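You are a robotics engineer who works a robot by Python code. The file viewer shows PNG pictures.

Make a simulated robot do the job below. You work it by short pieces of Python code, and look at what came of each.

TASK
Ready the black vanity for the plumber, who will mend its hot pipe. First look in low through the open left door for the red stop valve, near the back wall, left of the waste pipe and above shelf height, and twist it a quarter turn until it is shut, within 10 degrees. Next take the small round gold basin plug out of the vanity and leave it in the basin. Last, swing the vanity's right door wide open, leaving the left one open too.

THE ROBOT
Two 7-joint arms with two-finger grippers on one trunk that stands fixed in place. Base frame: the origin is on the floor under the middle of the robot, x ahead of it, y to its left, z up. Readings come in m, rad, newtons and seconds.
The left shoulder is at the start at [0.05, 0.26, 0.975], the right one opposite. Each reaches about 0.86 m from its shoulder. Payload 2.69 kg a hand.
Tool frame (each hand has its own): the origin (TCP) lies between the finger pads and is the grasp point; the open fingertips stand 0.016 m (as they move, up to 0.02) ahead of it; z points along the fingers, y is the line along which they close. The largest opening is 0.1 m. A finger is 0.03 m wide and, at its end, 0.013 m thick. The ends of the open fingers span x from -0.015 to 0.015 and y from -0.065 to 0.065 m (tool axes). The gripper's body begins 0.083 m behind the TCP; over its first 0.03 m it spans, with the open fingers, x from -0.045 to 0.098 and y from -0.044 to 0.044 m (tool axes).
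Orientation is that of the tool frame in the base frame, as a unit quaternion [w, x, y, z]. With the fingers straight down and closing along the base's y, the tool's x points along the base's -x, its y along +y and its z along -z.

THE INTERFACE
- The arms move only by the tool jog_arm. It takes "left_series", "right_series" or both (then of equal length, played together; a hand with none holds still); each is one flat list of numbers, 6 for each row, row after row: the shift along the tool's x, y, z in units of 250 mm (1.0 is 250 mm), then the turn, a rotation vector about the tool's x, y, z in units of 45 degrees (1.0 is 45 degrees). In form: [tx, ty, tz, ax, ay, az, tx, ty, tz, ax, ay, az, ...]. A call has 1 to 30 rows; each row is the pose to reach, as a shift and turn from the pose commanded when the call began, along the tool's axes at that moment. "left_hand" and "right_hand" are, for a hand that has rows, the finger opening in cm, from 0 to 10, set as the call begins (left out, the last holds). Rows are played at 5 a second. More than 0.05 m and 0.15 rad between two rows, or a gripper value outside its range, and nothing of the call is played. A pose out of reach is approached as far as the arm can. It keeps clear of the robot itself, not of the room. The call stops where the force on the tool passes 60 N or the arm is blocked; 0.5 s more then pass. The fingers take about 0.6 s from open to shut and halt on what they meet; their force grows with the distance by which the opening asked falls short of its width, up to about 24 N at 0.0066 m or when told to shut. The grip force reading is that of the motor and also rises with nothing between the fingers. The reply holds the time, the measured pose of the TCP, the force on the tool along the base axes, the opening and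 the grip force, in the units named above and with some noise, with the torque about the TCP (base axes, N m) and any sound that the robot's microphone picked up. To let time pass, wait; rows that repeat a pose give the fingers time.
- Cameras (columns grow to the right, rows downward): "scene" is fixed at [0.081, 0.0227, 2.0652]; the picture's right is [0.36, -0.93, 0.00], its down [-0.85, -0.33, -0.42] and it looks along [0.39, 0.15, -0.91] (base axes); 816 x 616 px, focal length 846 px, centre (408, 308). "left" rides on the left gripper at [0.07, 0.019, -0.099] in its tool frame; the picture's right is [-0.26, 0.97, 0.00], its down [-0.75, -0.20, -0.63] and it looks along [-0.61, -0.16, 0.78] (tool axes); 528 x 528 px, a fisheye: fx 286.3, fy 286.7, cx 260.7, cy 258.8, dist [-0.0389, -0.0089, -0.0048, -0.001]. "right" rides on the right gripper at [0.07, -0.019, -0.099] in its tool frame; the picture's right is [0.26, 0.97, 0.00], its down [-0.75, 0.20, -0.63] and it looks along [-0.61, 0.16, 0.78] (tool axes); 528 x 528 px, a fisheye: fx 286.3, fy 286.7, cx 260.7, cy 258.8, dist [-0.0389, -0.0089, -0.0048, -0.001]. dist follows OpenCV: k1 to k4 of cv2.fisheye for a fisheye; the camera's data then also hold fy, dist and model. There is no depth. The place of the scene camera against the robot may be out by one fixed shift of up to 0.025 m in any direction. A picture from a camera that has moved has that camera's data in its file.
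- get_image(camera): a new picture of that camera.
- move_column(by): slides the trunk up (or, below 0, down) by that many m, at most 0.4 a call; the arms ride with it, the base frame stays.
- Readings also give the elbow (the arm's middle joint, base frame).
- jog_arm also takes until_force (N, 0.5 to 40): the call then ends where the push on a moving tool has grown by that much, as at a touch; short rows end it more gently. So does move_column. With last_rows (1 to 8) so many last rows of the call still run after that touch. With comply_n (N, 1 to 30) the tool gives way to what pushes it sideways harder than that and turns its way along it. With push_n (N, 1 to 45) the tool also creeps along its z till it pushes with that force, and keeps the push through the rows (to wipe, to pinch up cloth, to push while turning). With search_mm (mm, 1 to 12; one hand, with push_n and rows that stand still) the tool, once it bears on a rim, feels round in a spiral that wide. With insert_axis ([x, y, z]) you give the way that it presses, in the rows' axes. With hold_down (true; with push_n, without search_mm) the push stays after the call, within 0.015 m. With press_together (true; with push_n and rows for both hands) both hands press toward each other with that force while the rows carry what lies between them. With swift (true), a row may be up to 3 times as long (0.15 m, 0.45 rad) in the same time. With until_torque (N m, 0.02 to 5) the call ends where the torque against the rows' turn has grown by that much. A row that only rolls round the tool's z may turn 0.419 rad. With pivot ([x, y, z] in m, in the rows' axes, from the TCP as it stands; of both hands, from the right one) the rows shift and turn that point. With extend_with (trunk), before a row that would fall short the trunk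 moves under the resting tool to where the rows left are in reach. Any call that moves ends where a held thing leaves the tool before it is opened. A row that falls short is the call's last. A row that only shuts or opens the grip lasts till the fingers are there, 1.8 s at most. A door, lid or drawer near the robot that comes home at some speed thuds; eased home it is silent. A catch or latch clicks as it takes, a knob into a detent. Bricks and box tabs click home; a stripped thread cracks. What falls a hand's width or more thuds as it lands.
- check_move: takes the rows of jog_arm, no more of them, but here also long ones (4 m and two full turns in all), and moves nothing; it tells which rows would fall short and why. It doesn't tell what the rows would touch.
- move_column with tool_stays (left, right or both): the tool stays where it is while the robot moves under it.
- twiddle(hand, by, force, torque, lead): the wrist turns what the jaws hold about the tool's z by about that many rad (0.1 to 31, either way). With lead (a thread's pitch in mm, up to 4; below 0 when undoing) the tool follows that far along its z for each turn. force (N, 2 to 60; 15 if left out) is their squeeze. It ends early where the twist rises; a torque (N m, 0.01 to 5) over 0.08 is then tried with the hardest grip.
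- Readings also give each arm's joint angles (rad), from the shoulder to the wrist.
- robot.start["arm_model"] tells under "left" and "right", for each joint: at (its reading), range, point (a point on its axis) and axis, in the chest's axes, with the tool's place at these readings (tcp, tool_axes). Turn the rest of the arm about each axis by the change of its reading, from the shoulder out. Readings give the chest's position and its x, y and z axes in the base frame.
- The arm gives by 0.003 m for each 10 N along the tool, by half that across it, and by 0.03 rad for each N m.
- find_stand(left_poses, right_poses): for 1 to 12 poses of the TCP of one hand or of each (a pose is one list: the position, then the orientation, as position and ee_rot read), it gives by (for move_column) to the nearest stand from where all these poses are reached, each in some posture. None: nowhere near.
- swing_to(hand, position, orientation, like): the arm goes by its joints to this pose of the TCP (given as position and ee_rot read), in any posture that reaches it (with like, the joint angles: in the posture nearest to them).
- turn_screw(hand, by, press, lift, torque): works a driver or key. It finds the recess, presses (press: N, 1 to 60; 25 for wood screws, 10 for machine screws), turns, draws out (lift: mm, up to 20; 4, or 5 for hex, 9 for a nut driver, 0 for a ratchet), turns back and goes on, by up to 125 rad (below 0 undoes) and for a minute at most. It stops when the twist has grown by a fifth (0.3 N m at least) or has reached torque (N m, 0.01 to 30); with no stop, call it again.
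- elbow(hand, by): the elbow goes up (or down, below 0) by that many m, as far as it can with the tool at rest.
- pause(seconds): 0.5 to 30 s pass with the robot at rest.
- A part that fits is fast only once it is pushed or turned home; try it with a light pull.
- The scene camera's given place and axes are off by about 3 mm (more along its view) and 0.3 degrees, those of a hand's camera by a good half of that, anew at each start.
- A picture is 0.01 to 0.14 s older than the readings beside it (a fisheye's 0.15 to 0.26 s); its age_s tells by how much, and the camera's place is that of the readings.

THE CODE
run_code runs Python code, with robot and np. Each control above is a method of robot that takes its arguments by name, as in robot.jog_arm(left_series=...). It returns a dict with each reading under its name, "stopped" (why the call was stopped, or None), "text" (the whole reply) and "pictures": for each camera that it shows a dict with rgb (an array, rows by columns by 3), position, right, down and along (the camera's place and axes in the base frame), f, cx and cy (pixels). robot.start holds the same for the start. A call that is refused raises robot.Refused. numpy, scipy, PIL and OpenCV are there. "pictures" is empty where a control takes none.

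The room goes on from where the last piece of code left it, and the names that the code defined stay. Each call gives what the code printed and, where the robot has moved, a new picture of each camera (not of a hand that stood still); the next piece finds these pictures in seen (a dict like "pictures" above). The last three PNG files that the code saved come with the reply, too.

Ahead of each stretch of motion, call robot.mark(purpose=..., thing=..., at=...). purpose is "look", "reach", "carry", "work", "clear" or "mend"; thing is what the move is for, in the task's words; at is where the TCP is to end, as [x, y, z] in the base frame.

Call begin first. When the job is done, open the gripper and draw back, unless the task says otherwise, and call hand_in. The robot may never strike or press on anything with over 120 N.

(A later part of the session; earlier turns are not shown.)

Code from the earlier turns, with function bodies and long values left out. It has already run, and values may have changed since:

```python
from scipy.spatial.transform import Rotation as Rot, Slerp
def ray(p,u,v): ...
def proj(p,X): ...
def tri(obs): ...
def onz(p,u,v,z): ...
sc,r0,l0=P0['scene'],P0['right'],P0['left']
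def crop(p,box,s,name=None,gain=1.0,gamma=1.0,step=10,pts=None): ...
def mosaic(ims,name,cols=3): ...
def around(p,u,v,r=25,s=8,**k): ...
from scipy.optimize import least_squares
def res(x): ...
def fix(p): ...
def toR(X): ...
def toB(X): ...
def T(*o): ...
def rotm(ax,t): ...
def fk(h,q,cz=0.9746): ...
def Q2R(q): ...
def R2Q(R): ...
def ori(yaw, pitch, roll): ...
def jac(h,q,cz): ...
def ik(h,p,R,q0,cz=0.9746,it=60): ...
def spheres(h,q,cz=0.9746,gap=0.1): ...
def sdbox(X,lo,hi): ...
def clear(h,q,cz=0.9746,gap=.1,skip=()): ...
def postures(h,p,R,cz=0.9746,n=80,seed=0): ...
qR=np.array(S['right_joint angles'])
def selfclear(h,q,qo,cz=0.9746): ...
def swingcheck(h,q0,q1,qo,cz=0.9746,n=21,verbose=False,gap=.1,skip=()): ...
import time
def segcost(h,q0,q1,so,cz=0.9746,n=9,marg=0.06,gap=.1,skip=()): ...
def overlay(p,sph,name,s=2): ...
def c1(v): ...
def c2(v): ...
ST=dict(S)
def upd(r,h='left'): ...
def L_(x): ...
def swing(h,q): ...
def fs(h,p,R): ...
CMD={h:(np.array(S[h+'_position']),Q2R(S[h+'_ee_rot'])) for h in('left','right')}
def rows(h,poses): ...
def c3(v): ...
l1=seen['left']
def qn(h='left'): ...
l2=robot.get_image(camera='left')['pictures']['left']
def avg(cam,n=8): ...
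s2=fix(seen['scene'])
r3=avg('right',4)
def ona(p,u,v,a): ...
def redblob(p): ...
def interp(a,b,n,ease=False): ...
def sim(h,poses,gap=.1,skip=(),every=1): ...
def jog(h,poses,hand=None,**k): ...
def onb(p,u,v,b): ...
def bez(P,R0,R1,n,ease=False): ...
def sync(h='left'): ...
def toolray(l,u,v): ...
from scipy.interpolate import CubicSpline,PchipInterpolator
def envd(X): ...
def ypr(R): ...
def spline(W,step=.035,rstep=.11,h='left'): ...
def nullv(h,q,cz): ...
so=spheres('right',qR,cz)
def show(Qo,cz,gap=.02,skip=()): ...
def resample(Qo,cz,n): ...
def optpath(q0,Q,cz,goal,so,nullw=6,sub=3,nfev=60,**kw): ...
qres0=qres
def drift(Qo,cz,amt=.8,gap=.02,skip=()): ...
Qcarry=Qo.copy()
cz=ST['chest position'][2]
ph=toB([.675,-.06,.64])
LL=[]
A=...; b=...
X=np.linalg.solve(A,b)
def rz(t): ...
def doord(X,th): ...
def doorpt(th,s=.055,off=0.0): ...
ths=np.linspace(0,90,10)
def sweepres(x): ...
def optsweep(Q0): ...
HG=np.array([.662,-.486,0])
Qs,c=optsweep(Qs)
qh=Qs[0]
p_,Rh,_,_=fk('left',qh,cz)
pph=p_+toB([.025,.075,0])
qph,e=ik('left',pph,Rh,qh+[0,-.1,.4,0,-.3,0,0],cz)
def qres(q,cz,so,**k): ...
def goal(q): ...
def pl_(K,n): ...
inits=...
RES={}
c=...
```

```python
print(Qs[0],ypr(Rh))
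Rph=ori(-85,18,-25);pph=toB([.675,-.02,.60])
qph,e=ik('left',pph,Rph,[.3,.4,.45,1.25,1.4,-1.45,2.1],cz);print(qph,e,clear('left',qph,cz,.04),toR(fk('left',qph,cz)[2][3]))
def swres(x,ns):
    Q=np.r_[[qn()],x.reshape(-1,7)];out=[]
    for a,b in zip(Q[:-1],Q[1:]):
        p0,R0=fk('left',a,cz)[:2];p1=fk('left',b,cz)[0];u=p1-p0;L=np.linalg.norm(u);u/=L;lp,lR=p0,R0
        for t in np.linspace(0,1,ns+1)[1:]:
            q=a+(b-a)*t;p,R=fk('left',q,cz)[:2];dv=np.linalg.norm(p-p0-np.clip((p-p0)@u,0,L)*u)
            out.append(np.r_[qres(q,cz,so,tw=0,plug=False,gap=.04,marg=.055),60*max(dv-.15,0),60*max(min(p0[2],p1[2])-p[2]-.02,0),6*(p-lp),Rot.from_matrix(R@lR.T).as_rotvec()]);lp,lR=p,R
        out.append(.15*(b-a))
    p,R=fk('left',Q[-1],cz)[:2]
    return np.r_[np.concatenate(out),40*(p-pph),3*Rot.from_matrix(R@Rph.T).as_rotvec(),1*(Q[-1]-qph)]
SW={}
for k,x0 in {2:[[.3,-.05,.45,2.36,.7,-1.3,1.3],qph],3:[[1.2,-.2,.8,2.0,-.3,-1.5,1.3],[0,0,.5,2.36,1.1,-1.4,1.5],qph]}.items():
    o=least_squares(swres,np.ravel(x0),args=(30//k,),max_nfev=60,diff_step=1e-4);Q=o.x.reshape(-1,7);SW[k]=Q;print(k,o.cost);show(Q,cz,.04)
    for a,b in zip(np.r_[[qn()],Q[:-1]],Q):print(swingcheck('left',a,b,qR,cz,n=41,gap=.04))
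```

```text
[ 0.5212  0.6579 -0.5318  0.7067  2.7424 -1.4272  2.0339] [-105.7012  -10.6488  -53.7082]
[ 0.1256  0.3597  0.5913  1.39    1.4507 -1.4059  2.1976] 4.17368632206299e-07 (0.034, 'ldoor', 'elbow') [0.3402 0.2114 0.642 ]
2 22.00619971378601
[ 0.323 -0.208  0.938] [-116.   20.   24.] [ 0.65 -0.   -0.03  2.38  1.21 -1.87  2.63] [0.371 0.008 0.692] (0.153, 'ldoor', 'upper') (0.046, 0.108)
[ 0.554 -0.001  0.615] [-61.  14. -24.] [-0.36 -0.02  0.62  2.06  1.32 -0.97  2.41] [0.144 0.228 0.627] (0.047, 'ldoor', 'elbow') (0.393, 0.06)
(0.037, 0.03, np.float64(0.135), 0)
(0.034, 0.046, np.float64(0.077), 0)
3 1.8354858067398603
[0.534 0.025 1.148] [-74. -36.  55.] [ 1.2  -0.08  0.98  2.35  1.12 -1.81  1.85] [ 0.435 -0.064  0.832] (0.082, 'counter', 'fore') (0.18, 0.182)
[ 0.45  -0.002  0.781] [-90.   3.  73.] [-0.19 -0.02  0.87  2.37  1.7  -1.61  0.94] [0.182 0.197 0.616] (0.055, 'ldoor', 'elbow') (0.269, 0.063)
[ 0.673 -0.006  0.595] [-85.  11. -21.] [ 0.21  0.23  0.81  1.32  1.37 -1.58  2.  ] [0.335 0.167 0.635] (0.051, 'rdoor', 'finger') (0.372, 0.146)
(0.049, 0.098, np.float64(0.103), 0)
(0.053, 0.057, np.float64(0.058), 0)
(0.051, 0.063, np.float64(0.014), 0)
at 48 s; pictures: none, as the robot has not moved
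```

```python
Rph=ori(-88,10,-25);pph=toB([.678,-.025,.60])
qph,e=ik('left',pph,Rph,[.3,.35,.6,1.2,1.5,-1.5,2.1],cz);print(qph,e,clear('left',qph,cz,.0),toR(fk('left',qph,cz)[2][3]))
def goal(q):
    p,R,_,_=fk('left',q,cz);return np.r_[60*(p-pph),5*Rot.from_matrix(R@Rph.T).as_rotvec(),1*(q-qph)]
def qres(q,cz,so,**k):
    p,R,pts,_=fk('left',q,cz);z=toR(R[:,2]);pr=toR(p)
    return np.r_[qres0(q,cz,so,**k),8*max(-1.8-q[5],0),8*max(q[3]-2.36,0),8*max(q[6]-2.6,0),.25*z[0],20*max(toR(pts[3])[1]-.175,0),20*max(pr[0]-.795,0)]
Qa,c=optpath(qn(),RES['down'],cz,goal,so,nullw=10,tw=0,plug=False,gap=0.01,marg=.052,nfev=50);print(c);show(Qa,cz,0)
sync();path=resample(Qa,cz,44)
w,_=sim('left',path,.01,every=3);print(w)
print(robot.check_move(left_series=rows('left',path[1::2]))['text'])
drift(Qa,cz,.5,.01)
```

```text
[ 0.2024  0.3262  0.6528  1.2479  1.5206 -1.4981  2.0584] 9.708799822967713e-08 (0.046, 'rdoor', 'finger') [0.3506 0.1889 0.6433]
2.981712035258062
[0.796 0.019 0.933] [-39.  46.  41.] [ 1.74 -0.12  1.35  1.54 -0.99 -1.62  1.16] [ 0.438 -0.08   1.002] (0.056, 'counter', 'finger') (0.063, 0.19)
[0.796 0.074 0.961] [-14.  33.  72.] [ 1.61 -0.2   1.22  1.79 -0.82 -1.41  0.85] [ 0.421 -0.101  0.962] (0.069, 'counter', 'finger') (0.059, 0.183)
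[0.788 0.102 0.992] [-3. 14. 92.] [ 1.43 -0.26  1.11  1.98 -0.54 -1.18  0.58] [ 0.403 -0.112  0.905] (0.093, 'counter', 'body') (0.092, 0.173)
[0.764 0.113 1.022] [  1.  -6. 103.] [ 1.21 -0.27  1.03  2.11 -0.16 -1.    0.37] [ 0.389 -0.104  0.837] (0.078, 'counter', 'fore') (0.154, 0.156)
[0.724 0.101 1.042] [ -4. -22. 108.] [ 0.98 -0.26  0.96  2.22  0.28 -0.91  0.24] [ 0.369 -0.081  0.773] (0.06, 'counter', 'wrist') (0.224, 0.128)
[0.674 0.08  1.052] [-17. -35. 111.] [ 0.79 -0.22  0.94  2.3   0.71 -0.93  0.17] [ 0.352 -0.049  0.723] (0.053, 'counter', 'wrist') (0.278, 0.099)
[0.623 0.056 1.048] [-38. -41. 119.] [ 0.66 -0.17  0.96  2.35  1.11 -1.06  0.15] [ 0.341 -0.016  0.69 ] (0.053, 'counter', 'body') (0.269, 0.08)
[0.571 0.034 1.027] [-61. -39. 127.] [ 0.55 -0.11  0.99  2.36  1.43 -1.25  0.2 ] [0.333 0.018 0.667] (0.054, 'counter', 'body') (0.251, 0.07)
[0.523 0.018 0.988] [-78. -31. 128.] [ 0.43 -0.06  1.02  2.37  1.66 -1.45  0.33] [0.319 0.054 0.646] (0.054, 'counter', 'body') (0.228, 0.065)
[0.496 0.01  0.926] [-87. -20. 116.] [ 0.27 -0.04  1.02  2.35  1.78 -1.61  0.5 ] [0.29  0.092 0.627] (0.057, 'counter', 'body') (0.224, 0.06)
[0.49  0.007 0.853] [-92. -12.  95.] [ 0.13 -0.04  0.99  2.25  1.81 -1.71  0.7 ] [0.255 0.124 0.616] (0.052, 'ldoor', 'wrist') (0.248, 0.06)
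[0.498 0.006 0.781] [-94.  -8.  69.] [ 0.02 -0.03  0.95  2.1   1.79 -1.75  0.93] [0.232 0.146 0.612] (0.052, 'ldoor', 'wrist') (0.296, 0.06)
[0.533 0.004 0.727] [-93.  -5.  44.] [ 0.02  0.01  0.91  1.91  1.73 -1.73  1.19] [0.24  0.159 0.613] (0.052, 'ldoor', 'wrist') (0.361, 0.075)
[0.586 0.003 0.683] [-90.  -2.  21.] [ 0.07  0.11  0.87  1.7   1.65 -1.68  1.46] [0.273 0.169 0.617] (0.052, 'ldoor', 'wrist') (0.377, 0.105)
[0.642 0.004 0.641] [-87.   4.  -2.] [ 0.14  0.21  0.83  1.47  1.55 -1.63  1.75] [0.314 0.177 0.628] (0.052, 'rail', 'body') (0.375, 0.139)
[ 0.68 -0.02  0.6 ] [-88.   9. -25.] [ 0.25  0.28  0.75  1.23  1.44 -1.57  2.04] [0.352 0.17  0.642] (0.051, 'rdoor', 'finger') (0.371, 0.16)
row load 0.9799428110200247
0 [ 0.7942 -0.0279  0.8959] [ 1.78 -0.02  1.5   1.28 -1.07 -1.74  1.44] 0.0 elb [ 0.459 -0.055  1.011] (0.057, 'counter', 'finger') (0.091, 0.204)
3 [0.7967 0.0252 0.9363] [ 1.74 -0.13  1.35  1.57 -0.99 -1.59  1.12] 0.0 elb [ 0.435 -0.082  1.003] (0.053, 'counter', 'finger') (0.06, 0.188)
6 [0.7962 0.0745 0.9609] [ 1.63 -0.2   1.24  1.79 -0.83 -1.39  0.83] 0.0 elb [ 0.419 -0.102  0.968] (0.066, 'counter', 'finger') (0.055, 0.182)
9 [0.7884 0.1008 0.9907] [ 1.46 -0.27  1.14  1.97 -0.56 -1.18  0.56] 0.0 elb [ 0.402 -0.115  0.915] (0.091, 'counter', 'finger') (0.081, 0.172)
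12 [0.7615 0.1128 1.0243] [ 1.22 -0.28  1.05  2.12 -0.12 -0.99  0.31] 0.0 elb [ 0.385 -0.108  0.84 ] (0.079, 'counter', 'fore') (0.15, 0.155)
15 [0.6981 0.0905 1.0485] [ 0.91 -0.26  0.97  2.27  0.52 -0.92  0.15] 0.0 elb [ 0.358 -0.073  0.753] (0.054, 'counter', 'wrist') (0.246, 0.114)
18 [0.6258 0.0569 1.0484] [ 0.71 -0.2   0.99  2.35  1.08 -1.09  0.12] 0.0 elb [ 0.342 -0.03   0.701] (0.052, 'counter', 'body') (0.27, 0.084)
21 [0.5572 0.0288 1.0184] [ 0.57 -0.13  1.03  2.36  1.49 -1.37  0.23] 0.0 elb [0.333 0.012 0.67 ] (0.054, 'counter', 'body') (0.243, 0.07)
24 [0.5043 0.0123 0.9543] [ 0.39 -0.07  1.05  2.36  1.72 -1.61  0.43] 0.0 elb [0.308 0.059 0.641] (0.054, 'counter', 'body') (0.223, 0.057)
27 [0.4907 0.0076 0.8772] [ 0.22 -0.07  1.04  2.29  1.78 -1.74  0.64] 0.0 elb [0.272 0.096 0.623] (0.055, 'ldoor', 'wrist') (0.237, 0.05)
30 [0.493  0.0061 0.8066] [ 0.11 -0.07  1.01  2.17  1.77 -1.81  0.86] 0.0 elb [0.242 0.119 0.615] (0.052, 'ldoor', 'wrist') (0.275, 0.047)
33 [0.5164 0.0048 0.7465] [ 0.06 -0.05  0.97  1.99  1.72 -1.81  1.1 ] 0.0 elb [0.237 0.134 0.613] (0.052, 'ldoor', 'wrist') (0.334, 0.055)
36 [0.5671 0.0031 0.697 ] [ 0.09  0.03  0.94  1.77  1.63 -1.76  1.37] 0.0 elb [0.264 0.146 0.616] (0.052, 'ldoor', 'wrist') (0.375, 0.082)
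39 [0.6282 0.0046 0.6519] [ 0.17  0.15  0.9   1.53  1.51 -1.7   1.67] 0.0 elb [0.306 0.158 0.625] (0.051, 'ldoor', 'wrist') (0.374, 0.119)
42 [ 0.6755 -0.012   0.6078] [ 0.27  0.24  0.83  1.28  1.38 -1.64  1.98] 0.0 elb [0.347 0.157 0.64 ] (0.053, 'rdoor', 'finger') (0.37, 0.146)
43 [ 0.6799 -0.0197  0.6004] [ 0.29  0.24  0.81  1.23  1.36 -1.63  2.03] 0.0 elb [0.353 0.154 0.643] (0.048, 'rdoor', 'finger') (0.369, 0.149)
(0.048, 'rdoor', 'finger')
every row is in reach
[((0.054, 'counter', 'finger'), array([ 0.42, -0.07,  1.07])), ((0.054, 'counter', 'finger'), array([ 0.46, -0.07,  0.94]))]
[((0.065, 'counter', 'finger'), array([ 0.4 , -0.1 ,  1.04])), ((0.06, 'counter', 'fore'), array([ 0.45, -0.07,  0.89]))]
[((0.092, 'counter', 'finger'), array([ 0.38, -0.13,  0.99])), ((0.055, 'counter', 'fore'), array([ 0.43, -0.07,  0.83]))]
[((0.081, 'counter', 'fore'), array([ 0.37, -0.13,  0.92])), ((0.058, 'counter', 'fore'), array([ 0.41, -0.05,  0.77]))]
[((0.06, 'counter', 'wrist'), array([ 0.36, -0.13,  0.85])), ((0.06, 'counter', 'wrist'), array([ 0.38, -0.02,  0.72]))]
[((0.053, 'counter', 'wrist'), array([ 0.35, -0.11,  0.8 ])), ((0.053, 'counter', 'wrist'), array([0.36, 0.03, 0.67]))]
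[((0.053, 'counter', 'body'), array([ 0.35, -0.09,  0.76])), ((0.053, 'counter', 'body'), array([0.34, 0.08, 0.65]))]
[((0.054, 'counter', 'body'), array([ 0.35, -0.06,  0.73])), ((0.054, 'counter', 'body'), array([0.32, 0.11, 0.63]))]
[((0.054, 'counter', 'body'), array([ 0.34, -0.03,  0.7 ])), ((0.054, 'counter', 'body'), array([0.3 , 0.15, 0.62]))]
[((0.057, 'counter', 'body'), array([0.32, 0.  , 0.67])), ((0.053, 'ldoor', 'elbow'), array([0.27, 0.19, 0.62]))]
[((0.052, 'ldoor', 'wrist'), array([0.28, 0.04, 0.64])), ((0.022, 'ldoor', 'elbow'), array([0.24, 0.22, 0.62]))]
[((0.052, 'ldoor', 'wrist'), array([0.25, 0.07, 0.63])), ((0.003, 'ldoor', 'elbow'), array([0.22, 0.24, 0.62]))]
[((0.052, 'ldoor', 'wrist'), array([0.26, 0.08, 0.62])), ((-0.004, 'ldoor', 'elbow'), array([0.24, 0.25, 0.63]))]
[((0.052, 'ldoor', 'wrist'), array([0.29, 0.09, 0.63])), ((-0.007, 'ldoor', 'elbow'), array([0.27, 0.25, 0.63]))]
[((0.052, 'rail', 'body'), array([0.33, 0.11, 0.64])), ((-0.005, 'ldoor', 'elbow'), array([0.31, 0.25, 0.64]))]
[((0.048, 'rdoor', 'finger'), array([0.36, 0.11, 0.65])), ((0.013, 'ldoor', 'elbow'), array([0.36, 0.23, 0.65]))]
at 48 s; pictures: scene
```

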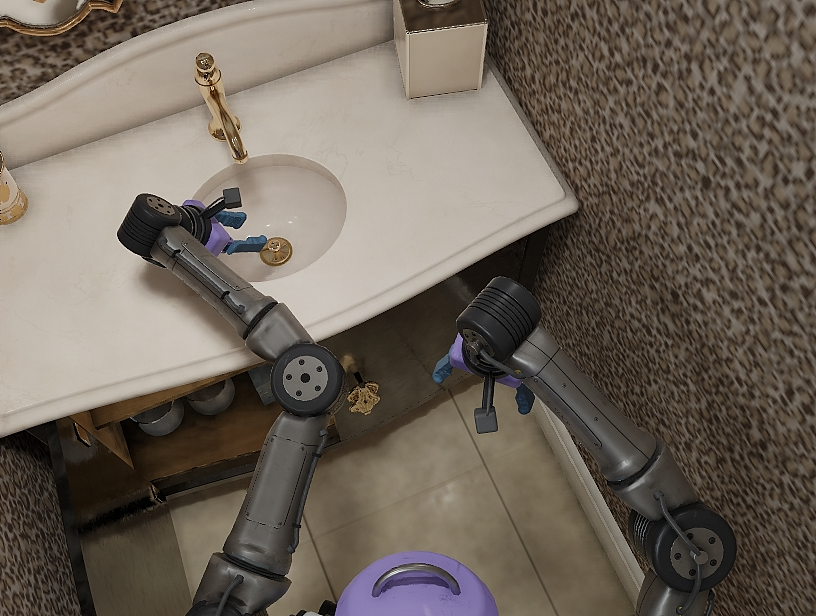

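```python
def qres(q,cz,so,**k):
    p,R,pts,_=fk('left',q,cz);pr=toR(p)
    return np.r_[qres0(q,cz,so,**k),8*max(-1.8-q[5],0),8*max(q[3]-2.38,0),8*max(q[6]-2.6,0),4*max(1.0-q[6],0),20*max(toR(pts[3])[1]-.18,0),10*max(pr[0]-.80,0),10*max(pr[2]-1.0,0)]
Qb,c=optpath(qn(),RES['down'],cz,goal,so,nullw=8,tw=0,plug=False,gap=0.01,marg=.05,nfev=50);print(c);show(Qb,cz,0)
path=resample(Qb,cz,40)
w,_=sim('left',path,.01,every=3);print(w)
print(robot.check_move(left_series=rows('left',path[1::2]))['text'])
```

```text
2.4920814531019335
[0.805 0.02  0.93 ] [-27.  53.  42.] [ 1.71 -0.13  1.29  1.45 -1.13 -1.55  1.41] [ 0.436 -0.083  0.994] (0.054, 'counter', 'finger') (0.062, 0.19)
[0.805 0.072 0.961] [ 3. 40. 69.] [ 1.57 -0.22  1.12  1.66 -1.11 -1.3   1.33] [ 0.416 -0.106  0.951] (0.069, 'counter', 'finger') (0.062, 0.18)
[0.801 0.107 0.982] [14. 22. 81.] [ 1.39 -0.26  1.01  1.82 -0.97 -1.03  1.22] [ 0.401 -0.113  0.896] (0.088, 'counter', 'fore') (0.099, 0.171)
[0.788 0.124 0.997] [16.  5. 85.] [ 1.2  -0.27  0.94  1.96 -0.71 -0.83  1.11] [ 0.388 -0.104  0.835] (0.069, 'counter', 'fore') (0.156, 0.155)
[0.76  0.112 1.001] [11. -7. 85.] [ 0.98 -0.26  0.86  2.1  -0.36 -0.76  1.03] [ 0.367 -0.084  0.774] (0.057, 'counter', 'fore') (0.214, 0.127)
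[0.725 0.084 1.005] [ -1. -16.  83.] [ 0.78 -0.22  0.79  2.23  0.03 -0.82  1.  ] [ 0.348 -0.049  0.721] (0.05, 'counter', 'wrist') (0.264, 0.095)
[0.682 0.045 1.014] [-20. -23.  84.] [ 0.62 -0.13  0.76  2.33  0.45 -0.94  1.  ] [ 0.341 -0.005  0.683] (0.05, 'counter', 'body') (0.244, 0.079)
[0.628 0.004 1.015] [-43. -25.  87.] [ 0.51 -0.05  0.76  2.38  0.86 -1.1   1.02] [0.34  0.036 0.661] (0.051, 'counter', 'body') (0.22, 0.08)
[ 0.572 -0.025  0.996] [-64. -23.  88.] [ 0.43  0.    0.78  2.39  1.23 -1.27  1.06] [0.333 0.065 0.648] (0.053, 'counter', 'body') (0.224, 0.082)
[ 0.527 -0.032  0.943] [-78. -16.  82.] [ 0.29  0.    0.83  2.39  1.48 -1.43  1.13] [0.304 0.094 0.631] (0.054, 'counter', 'body') (0.209, 0.072)
[ 0.504 -0.023  0.868] [-85.  -8.  67.] [ 0.13 -0.02  0.88  2.34  1.62 -1.57  1.23] [0.259 0.126 0.616] (0.054, 'counter', 'body') (0.232, 0.064)
[ 0.496 -0.008  0.793] [-89.  -3.  49.] [-0.01 -0.03  0.9   2.23  1.67 -1.66  1.36] [0.224 0.153 0.612] (0.052, 'counter', 'body') (0.29, 0.06)
[0.522 0.002 0.735] [-89.  -1.  30.] [-0.04 -0.    0.9   2.04  1.66 -1.68  1.51] [0.225 0.167 0.612] (0.053, 'ldoor', 'wrist') (0.361, 0.071)
[0.572 0.005 0.686] [-88.   2.  12.] [ 0.02  0.09  0.87  1.8   1.61 -1.66  1.67] [0.257 0.175 0.615] (0.05, 'ldoor', 'wrist') (0.379, 0.098)
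[0.631 0.005 0.64 ] [-87.   6.  -7.] [ 0.11  0.19  0.83  1.53  1.53 -1.62  1.85] [0.302 0.18  0.625] (0.05, 'rail', 'body') (0.377, 0.133)
[ 0.679 -0.021  0.6  ] [-88.  10. -25.] [ 0.25  0.28  0.75  1.24  1.43 -1.57  2.04] [0.35  0.17  0.642] (0.05, 'rdoor', 'finger') (0.372, 0.158)
row load 0.9394404567259625
0 [ 0.7963 -0.0276  0.8929] [ 1.77 -0.02  1.49  1.26 -1.09 -1.73  1.48] 0.0 elb [ 0.46  -0.054  1.009] (0.057, 'counter', 'finger') (0.092, 0.204)
3 [0.8053 0.022  0.9315] [ 1.72 -0.14  1.3   1.46 -1.14 -1.53  1.41] 0.0 elb [ 0.434 -0.084  0.997] (0.053, 'counter', 'finger') (0.06, 0.188)
6 [0.8053 0.0727 0.961 ] [ 1.59 -0.23  1.14  1.66 -1.13 -1.27  1.31] 0.0 elb [ 0.413 -0.108  0.958] (0.066, 'counter', 'finger') (0.056, 0.178)
9 [0.7997 0.1114 0.9849] [ 1.4  -0.29  1.04  1.85 -0.95 -0.96  1.17] 0.0 elb [ 0.394 -0.117  0.897] (0.089, 'counter', 'finger') (0.095, 0.167)
12 [0.769  0.1172 1.0009] [ 1.08 -0.3   0.93  2.06 -0.45 -0.74  0.97] 0.0 elb [ 0.369 -0.101  0.803] (0.063, 'counter', 'fore') (0.188, 0.137)
15 [0.7146 0.0746 1.0072] [ 0.78 -0.24  0.82  2.26  0.16 -0.85  0.92] 0.0 elb [ 0.342 -0.053  0.721] (0.05, 'counter', 'body') (0.265, 0.091)
18 [0.6593 0.0262 1.0159] [ 0.62 -0.15  0.79  2.36  0.64 -1.06  0.93] 0.0 elb [ 0.338 -0.007  0.683] (0.05, 'counter', 'body') (0.231, 0.076)
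21 [ 0.5963 -0.0149  1.0078] [ 0.53 -0.08  0.81  2.39  1.06 -1.28  0.99] 0.0 elb [0.337 0.025 0.665] (0.053, 'counter', 'body') (0.218, 0.075)
24 [ 0.5337 -0.0322  0.9547] [ 0.4  -0.06  0.87  2.39  1.41 -1.51  1.1 ] 0.0 elb [0.313 0.056 0.643] (0.053, 'counter', 'body') (0.21, 0.06)
27 [ 0.5018 -0.0216  0.8591] [ 0.2  -0.09  0.94  2.33  1.58 -1.69  1.25] 0.0 elb [0.26  0.094 0.621] (0.054, 'counter', 'body') (0.237, 0.041)
30 [ 0.5005 -0.0035  0.7736] [ 0.06 -0.1   0.98  2.18  1.62 -1.79  1.41] 0.0 elb [0.227 0.122 0.614] (0.053, 'counter', 'body') (0.311, 0.039)
33 [0.5503 0.0046 0.7051] [ 0.08 -0.02  0.97  1.9   1.56 -1.78  1.61] 0.0 elb [0.248 0.137 0.614] (0.05, 'ldoor', 'wrist') (0.375, 0.065)
36 [0.6259 0.0058 0.644 ] [ 0.18  0.12  0.93  1.55  1.43 -1.73  1.83] 0.0 elb [0.302 0.149 0.624] (0.049, 'rail', 'body') (0.373, 0.11)
39 [ 0.6791 -0.0207  0.6005] [ 0.31  0.22  0.85  1.24  1.31 -1.66  2.03] 0.0 elb [0.352 0.144 0.643] (0.047, 'rdoor', 'finger') (0.368, 0.141)
(0.047, 'rdoor', 'finger')
every row is in reach
at 48 s; pictures: scene
```

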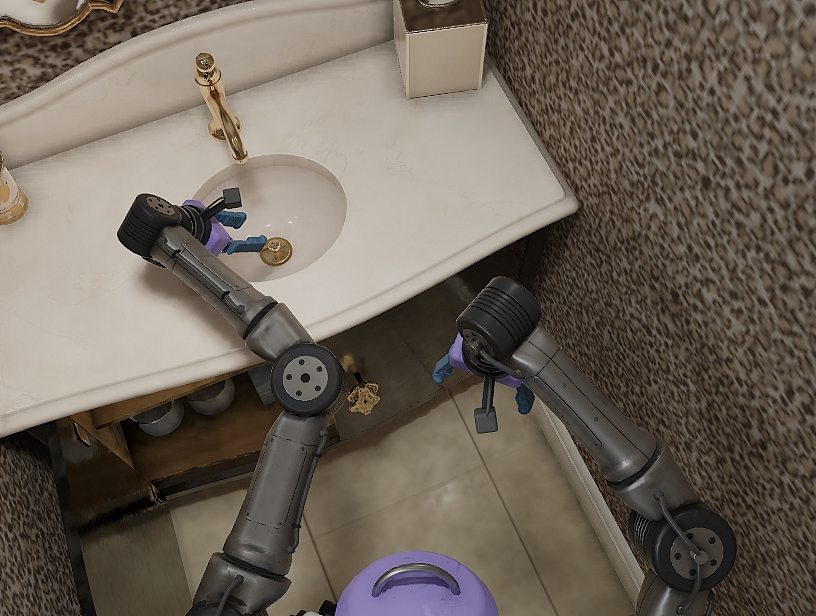

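```python
print('dispenser',toR(onz(s2,10,207,.868)))
robot.mark(purpose='reach',thing="vanity's right door",at=L_(pph))
r=jog('left',path[:25],hand=0.5)
assert not r['stopped']
w,_=sim('left',path[25:],.01,every=3);t=robot.check_move(left_series=rows('left',path[25:]))['text'];print(w,t)
assert w[0]>.035 and t.startswith('every')
r=jog('left',path[25:])
l19=avg('left',4);crop(l19,(0,0,528,528),2,'a.png',1.6,.65,step=40)
```

```text
dispenser [0.9892 0.3088 0.868 ]
stopped None | t 53.0 room p [ 0.536  -0.0302  0.9526] z [ 0.2329 -0.9253  0.2991] x [-0.9715 -0.2074  0.115 ] 
 q [ 0.241  0.084  0.785  2.381  1.492 -1.297  1.126] elbow [0.3095 0.1237 0.626 ] cz 0.9425 F [-0.9  0.4 -0.6] T [ 0.   -0.03 -0.03] gap 0.0045 0.1 (0.047, 'counter', 'finger')
{"left joints allow a turn about the tool's z of": [4.014, -1.92]}
0 [ 0.5193 -0.0309  0.9241] [ 0.17  0.07  0.8   2.38  1.57 -1.36  1.16] 0.0 elb [0.29  0.137 0.621] (0.056, 'counter', 'body') (0.21, 0.093)
3 [ 0.4967 -0.0154  0.8284] [-0.03  0.04  0.85  2.29  1.7  -1.51  1.28] 0.0 elb [0.234 0.175 0.613] (0.054, 'counter', 'body') (0.258, 0.082)
6 [0.5119 0.0007 0.7495] [-0.12  0.05  0.84  2.1   1.73 -1.57  1.45] 0.0 elb [0.217 0.197 0.614] (0.048, 'ldoor', 'elbow') (0.341, 0.087)
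9 [0.5747 0.0054 0.6841] [-0.05  0.16  0.8   1.79  1.68 -1.56  1.67] 0.0 elb [0.256 0.206 0.618] (0.039, 'ldoor', 'elbow') (0.383, 0.12)
12 [0.6497 0.0011 0.6255] [ 0.09  0.29  0.72  1.43  1.6  -1.51  1.92] 0.0 elb [0.318 0.205 0.633] (0.04, 'ldoor', 'elbow') (0.378, 0.162)
14 [ 0.6791 -0.0207  0.6005] [ 0.19  0.34  0.65  1.24  1.54 -1.49  2.05] 0.0 elb [0.35  0.193 0.644] (0.047, 'rdoor', 'finger') (0.374, 0.175)
(0.037, 'ldoor', 'elbow') every row is in reach
stopped None | t 56.4 room p [ 0.681  -0.0202  0.6015] z [ 0.0338 -0.986  -0.1631] x [ 0.4266 -0.1333  0.8945] 
 q [ 0.197  0.34   0.648  1.237  1.548 -1.492  2.049] elbow [0.353  0.1932 0.642 ] cz 0.9427 F [ 0.1 -0.2  0.2] T [0.01 0.02 0.  ] gap 0.0045 0.0 (0.033, 'rdoor', 'finger')
{"left joints allow a turn about the tool's z of": [5.061, -0.873]}
at 56 s; pictures: scene, left, a.png
```

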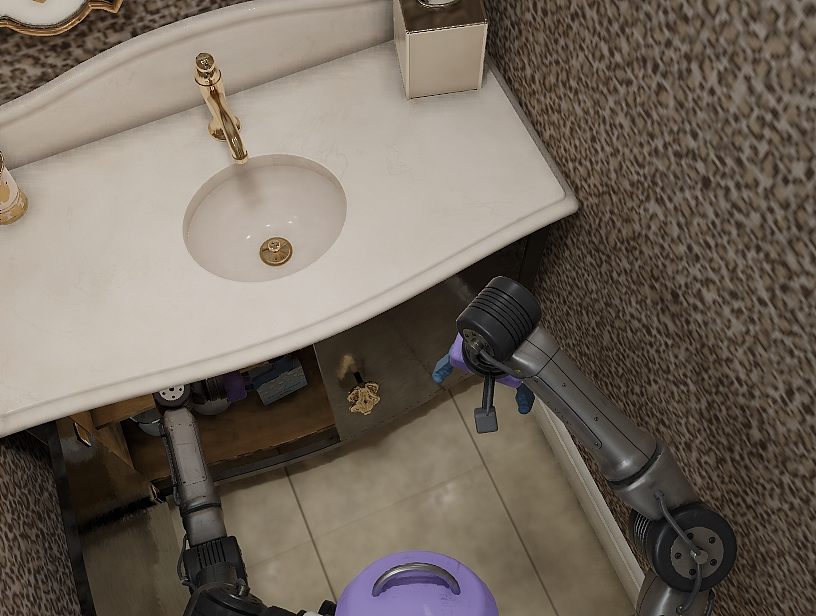

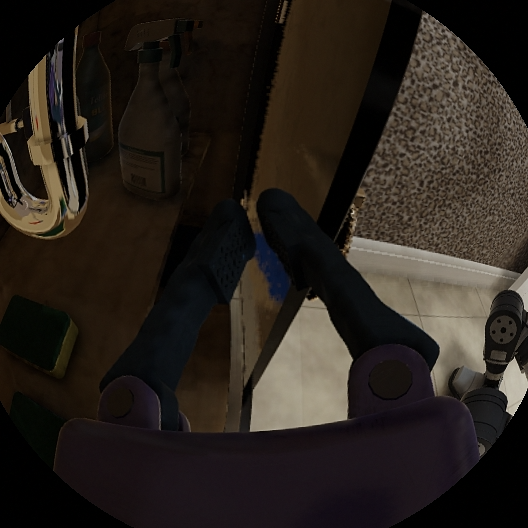

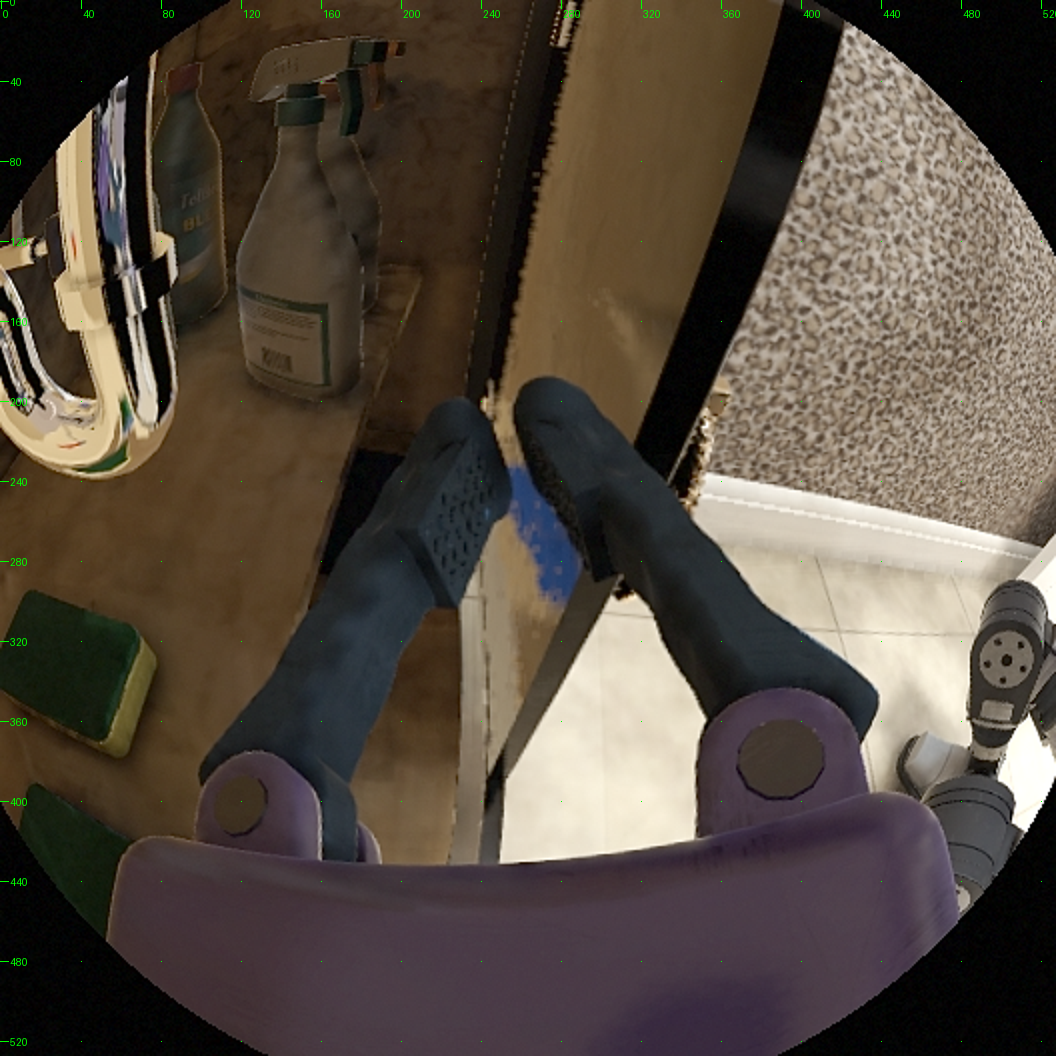

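```python
print('edge inner',onb(l19,358,117,-.079),onb(l19,320,215,-.079),'outer',onb(l19,389,117,-.079),onb(l19,345,215,-.079))
for nm,o in(('right knee',((l19,506,303),(l0,92,42))),('left knee',((l19,492,420),(r3,335,14)))):
    X,e=T(*o);print(nm,X,e,toB(X),np.linalg.norm((X-HG)[:2]))
sync()
qh0=qn()
def sweepres2(x):
    q=x[:7];dq=q-qh0;n=nullv('left',(q+qh0)/2,cz)
    return np.r_[sweepres(x),.3*dq,4*n*(n@dq)]
def optsweep2(Q0):
    N=len(Q0);m=len(sweepres(np.ravel(Q0)))//N;sp=np.zeros((m*N+14,7*N),bool);sp[-14:,:7]=True
    for i in range(N):sp[i*m:(i+1)*m,max(i-2,0)*7:(i+1)*7]=True
    o=least_squares(sweepres2,np.ravel(Q0),jac_sparsity=sp,max_nfev=150,diff_step=1e-4);return o.x.reshape(N,7),o.cost
Qs,c=optsweep2(np.linspace([.35,.4,.3,1.1,1.6,-1.4,2.05],[.55,-.1,-.3,.85,1.6,-1.,2.05],10));print(c);show(Qs,cz,0,('rdoor','knob'))
for q,th in zip(Qs,ths):
    s=spheres('left',q,cz,.005);d=doord(s[:,:3],th)-s[:,3];print(th,[d[s[:,4]==k].min().round(3) for k in range(6)])
```

```text
edge inner [ 0.6411 -0.079   0.6502] [ 0.6419 -0.079   0.5801] outer [ 0.6245 -0.079   0.6564] [ 0.6258 -0.079   0.5844]
right knee [-0.0237 -0.2312  0.338 ] [0.0106, 0.0106] [ 0.1403 -0.1853  0.338 ] 0.7315439098119215
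left knee [0.2272 0.0537 0.364 ] [0.0031, 0.0031] [0.1295 0.1942 0.364 ] 0.693115132080923
0.302319874594848
[ 0.655 -0.127  0.58 ] [-106.   23.  -41.] [ 0.41  0.37  0.31  1.09  1.35 -1.54  2.34] [0.401 0.151 0.67 ] (0.047, 'basin', 'body') (0.365, 0.184)
[ 0.595 -0.134  0.578] [-115.   25.  -38.] [ 0.33  0.34  0.25  1.24  1.37 -1.63  2.3 ] [0.38  0.158 0.656] (0.08, 'basin', 'wrist') (0.368, 0.172)
[ 0.537 -0.152  0.577] [-124.   25.  -36.] [ 0.28  0.3   0.18  1.35  1.38 -1.68  2.27] [0.36  0.157 0.646] (0.088, 'rail', 'wrist') (0.369, 0.156)
[ 0.483 -0.18   0.576] [-131.   24.  -34.] [ 0.26  0.24  0.09  1.41  1.37 -1.7   2.24] [0.343 0.145 0.638] (0.092, 'rail', 'wrist') (0.351, 0.135)
[ 0.434 -0.217  0.577] [-137.   23.  -32.] [ 0.28  0.17 -0.01  1.42  1.34 -1.7   2.21] [0.332 0.122 0.635] (0.102, 'rail', 'wrist') (0.332, 0.112)
[ 0.392 -0.262  0.578] [-142.   23.  -30.] [ 0.34  0.09 -0.11  1.37  1.3  -1.69  2.19] [0.326 0.089 0.639] (0.114, 'rail', 'wrist') (0.321, 0.088)
[ 0.359 -0.314  0.581] [-146.   26.  -28.] [ 0.42  0.01 -0.21  1.28  1.22 -1.64  2.16] [0.324 0.051 0.649] (0.124, 'counter', 'wrist') (0.321, 0.069)
[ 0.334 -0.37   0.583] [-145.   29.  -24.] [ 0.52 -0.08 -0.3   1.17  1.13 -1.55  2.13] [0.323 0.01  0.666] (0.13, 'counter', 'wrist') (0.309, 0.06)
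[ 0.319 -0.43   0.586] [-140.   33.  -18.] [ 0.61 -0.17 -0.36  1.04  1.03 -1.39  2.11] [ 0.318 -0.028  0.688] (0.135, 'rwall', 'finger') (0.301, 0.06)
[ 0.314 -0.49   0.59 ] [-130.   37.   -8.] [ 0.7  -0.26 -0.41  0.89  0.92 -1.19  2.09] [ 0.311 -0.062  0.713] (0.075, 'rwall', 'finger') (0.287, 0.067)
0.0 [np.float64(0.297), np.float64(0.258), np.float64(0.116), np.float64(0.099), np.float64(0.018), np.float64(-0.005)]
10.0 [np.float64(0.278), np.float64(0.245), np.float64(0.123), np.float64(0.113), np.float64(0.034), np.float64(-0.003)]
20.0 [np.float64(0.267), np.float64(0.238), np.float64(0.135), np.float64(0.132), np.float64(0.053), np.float64(-0.001)]
30.0 [np.float64(0.264), np.float64(0.236), np.float64(0.153), np.float64(0.151), np.float64(0.069), np.float64(0.001)]
40.0 [np.float64(0.267), np.float64(0.241), np.float64(0.172), np.float64(0.162), np.float64(0.066), np.float64(0.004)]
50.0 [np.float64(0.285), np.float64(0.258), np.float64(0.179), np.float64(0.155), np.float64(0.057), np.float64(0.005)]
60.0 [np.float64(0.316), np.float64(0.285), np.float64(0.168), np.float64(0.135), np.float64(0.044), np.float64(0.003)]
70.0 [np.float64(0.355), np.float64(0.318), np.float64(0.152), np.float64(0.111), np.float64(0.032), np.float64(0.001)]
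80.0 [np.float64(0.396), np.float64(0.353), np.float64(0.141), np.float64(0.095), np.float64(0.026), np.float64(-0.0)]
90.0 [np.float64(0.435), np.float64(0.384), np.float64(0.14), np.float64(0.091), np.float64(0.031), np.float64(-0.001)]
at 56 s; pictures: none, as the robot has not moved
```

```python
fS=CubicSpline(ths,Qs)
def sw(th):return fk('left',fS(th),cz)[:2]
p_,R_=sw(0);pin=(p_+toB([.018,0,0]),R_)
path=bez([CMD['left'][0],toB([.69,-.10,.585]),pin[0]],CMD['left'][1],R_,6)+interp(pin,sw(0),2)+[sw(t) for t in(1.2,2.6,4.3,6.5,9,12,15,18,21,23.5,25)]
q=qn()
for p,R in path[:8]:
    q,e=ik('left',p,R,q,cz);s=spheres('left',q,cz,.005);print(toR(p),(doord(s[:,:3],0)-s[:,3]).min().round(3))
w,_=sim('left',path,.005,skip=('rdoor','knob'),every=0);t=robot.check_move(left_series=rows('left',path+[sw(t) for t in range(30,91,10)]))['text'];print(w,t)
assert w[0]>.03 and t.startswith('every')
robot.mark(purpose='work',thing="vanity's right door",at=L_(sw(85)[0]))
r=jog('left',path);print([l for l in r['text'].split('\n') if 'sound' in l or 'heard' in l])
```

```text
[ 0.6833 -0.0453  0.5963] 0.035
[ 0.6841 -0.0675  0.5918] 0.027
[ 0.6835 -0.0867  0.5879] 0.026
[ 0.6815 -0.103   0.5847] 0.022
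[ 0.678  -0.1164  0.582 ] 0.016
[ 0.6731 -0.1267  0.5801] 0.013
[ 0.6641 -0.1267  0.5801] 0.004
[ 0.6551 -0.1267  0.5801] -0.005
(0.038, 'basin', 'body') every row is in reach
stopped None | t 60.6 room p [ 0.5086 -0.1643  0.5749] z [-0.547  -0.7245 -0.4194] x [ 0.2482 -0.6189  0.7453] 
 q [ 0.269  0.251  0.159  1.389  1.347 -1.709  2.253] elbow [0.348  0.1497 0.6394] cz 0.9427 F [-0.8  1.3 -0.3] T [-0.02  0.02  0.  ] gap 0.0045 0.0 (-0.023, 'knob', 'finger')
{"left joints allow a turn about the tool's z of": [5.236, -0.873]}
[]
at 61 s; pictures: scene, left
```

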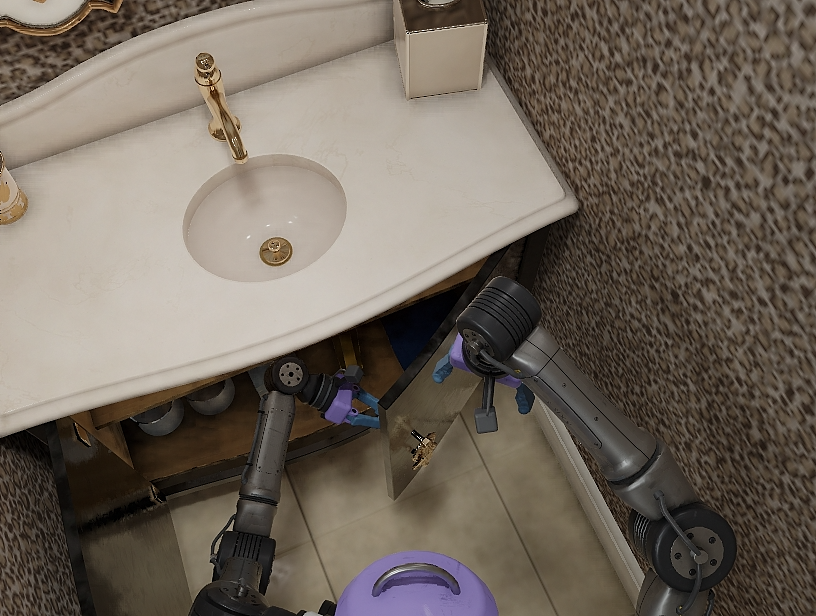

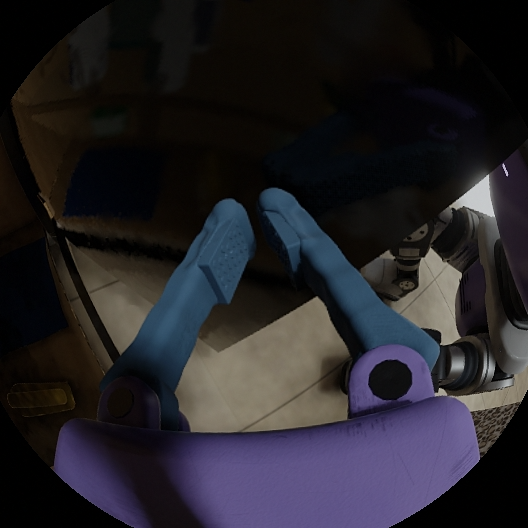

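```python
s4=fix(seen['scene'])
def dang(X):
    v=(X-HG)[:2];v0=np.array([.614,-.079])-HG[:2];return round(np.degrees(np.arctan2(v0[0]*v[1]-v0[1]*v[0],v0@v)),1),np.linalg.norm(v).round(3)
for uv,z in(((386,409),.833),((394,499),.19)):X=toR(onz(s4,*uv,z));print(X,dang(X))
path=[sw(t) for t in [26.5,29]+list(np.arange(32.5,72,3.5))+[74,76.5,78.5,80]]
w,_=sim('left',path,.005,skip=('rdoor','knob'),every=0);t=robot.check_move(left_series=rows('left',path))['text'];print(w,t,len(path))
assert w[0]>.03 and t.startswith('every')
r=jog('left',path);print([l for l in r['text'].split('\n') if 'sound' in l or 'heard' in l])
r5=avg('right',3);s5=fix(avg('scene',3));crop(r5,(60,0,400,360),3,'a.png',1.3,.7,step=20);crop(s5,(420,220,720,616),3,'b.png',1.3,.7,step=20)
```

```text
[ 0.4461 -0.1441  0.833 ] (np.float64(25.5), np.float64(0.404))
[ 0.4451 -0.1463  0.19  ] (np.float64(25.8), np.float64(0.403))
(0.09, 'rail', 'wrist') every row is in reach 18
stopped None | t 64.7 room p [ 0.3208 -0.4323  0.5842] z [-0.6412 -0.538  -0.5472] x [-0.2014 -0.57    0.7966] 
 q [ 0.648 -0.119 -0.468  1.012  1.138 -1.333  2.136] elbow [ 0.3345 -0.0221  0.6912] cz 0.9422 F [ 0.5  0.8 -0.2] T [-0.01 -0.01  0.01] gap 0.0045 0.0 (0.102, 'rwall', 'finger')
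{"left joints allow a turn about the tool's z of": [5.061, -0.175]}
[]
at 65 s; pictures: scene, left, a.png, b.png
```

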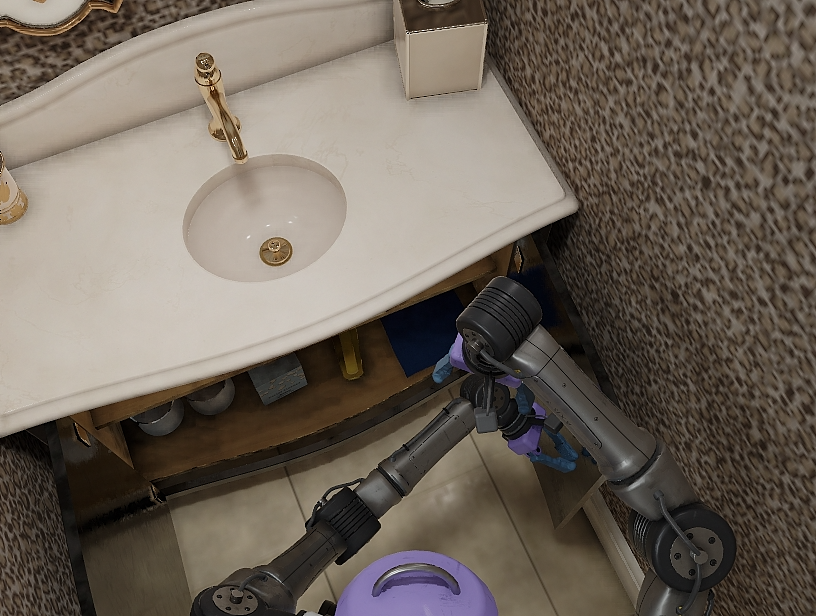

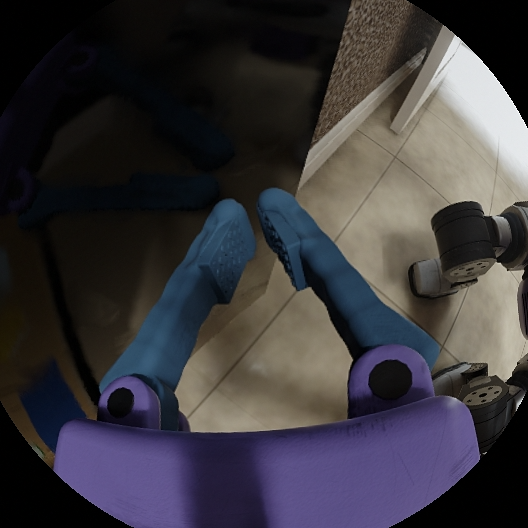

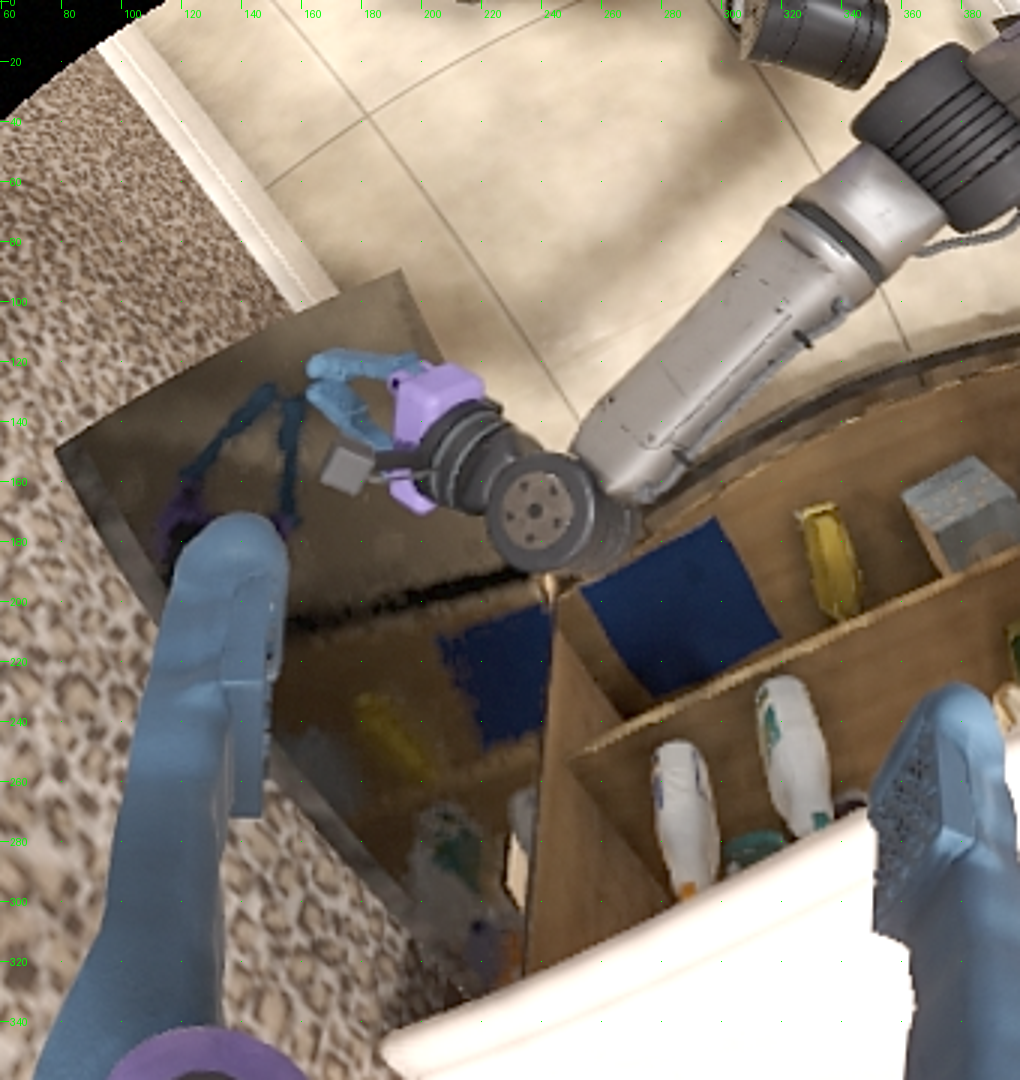

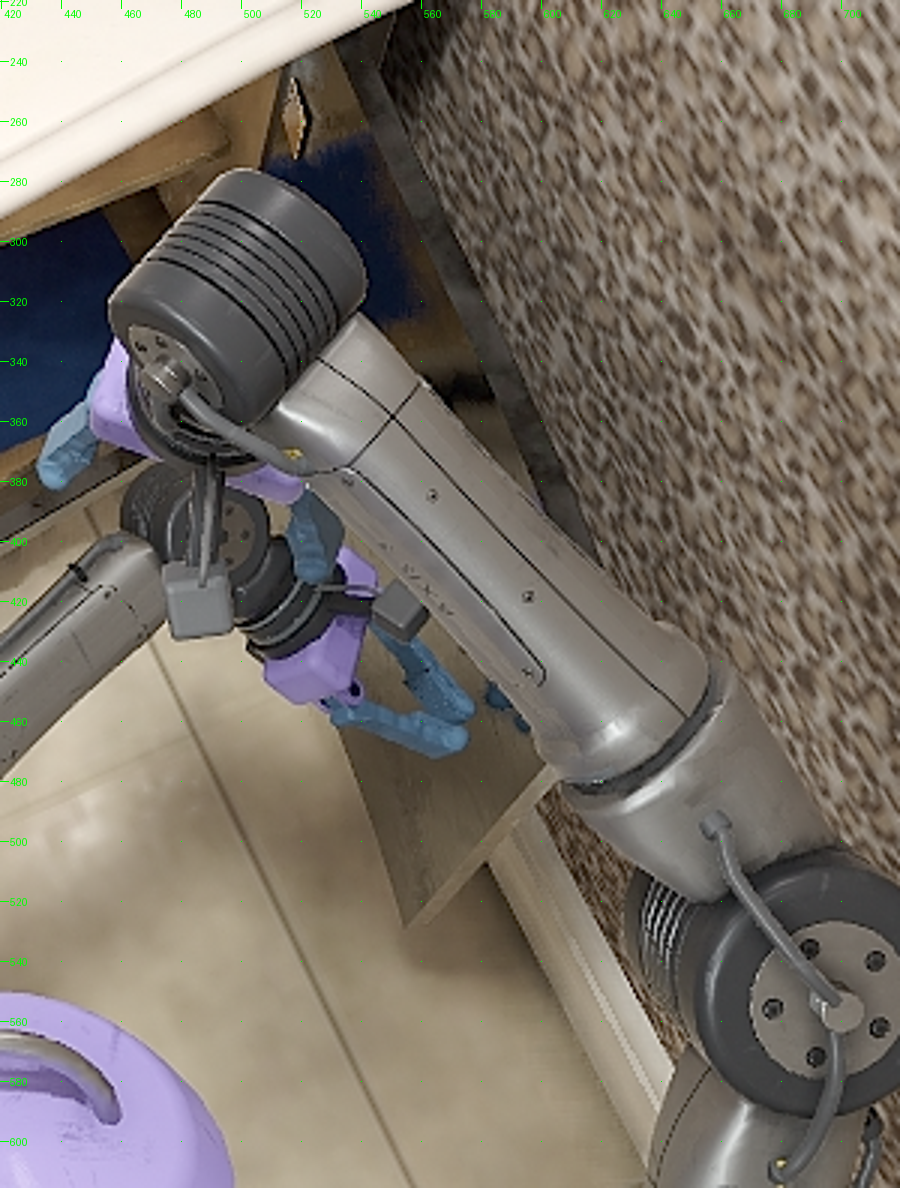

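```python
for p_,uv,z in((s5,(560,527),.19),(r5,(78,149),.833)):X=toR(onz(p_,*uv,z));print(X,dang(X))
path=[sw(t) for t in np.arange(81,89.6,1.0)]
robot.mark(purpose='work',thing="vanity's right door",at=L_(path[-1][0]))
r=jog('left',path,until_force=4);print([l for l in r['text'].split('\n') if 'sound' in l or 'heard' in l])
r6=avg('right',3);crop(r6,(20,0,360,360),3,'a.png',1.3,.7,step=20)
```

```text
[ 0.254 -0.46   0.19 ] (np.float64(79.6), np.float64(0.409))
[ 0.2554 -0.4602  0.833 ] (np.float64(79.6), np.float64(0.407))
stopped None | t 67.2 room p [ 0.3154 -0.4867  0.5864] z [-0.5308 -0.6046 -0.5939] x [-0.2656 -0.5469  0.794 ] 
 q [ 0.747 -0.187 -0.567  0.874  1.087 -1.133  2.133] elbow [ 0.3338 -0.0545  0.7157] cz 0.9425 F [ 0.5  1.3 -0.7] T [-0.01  0.01 -0.01] gap 0.0045 0.0 (0.05, 'rwall', 'finger')
{"left joints allow a turn about the tool's z of": [5.061, 0.0]}
[]
at 67 s; pictures: scene, left, a.png
```

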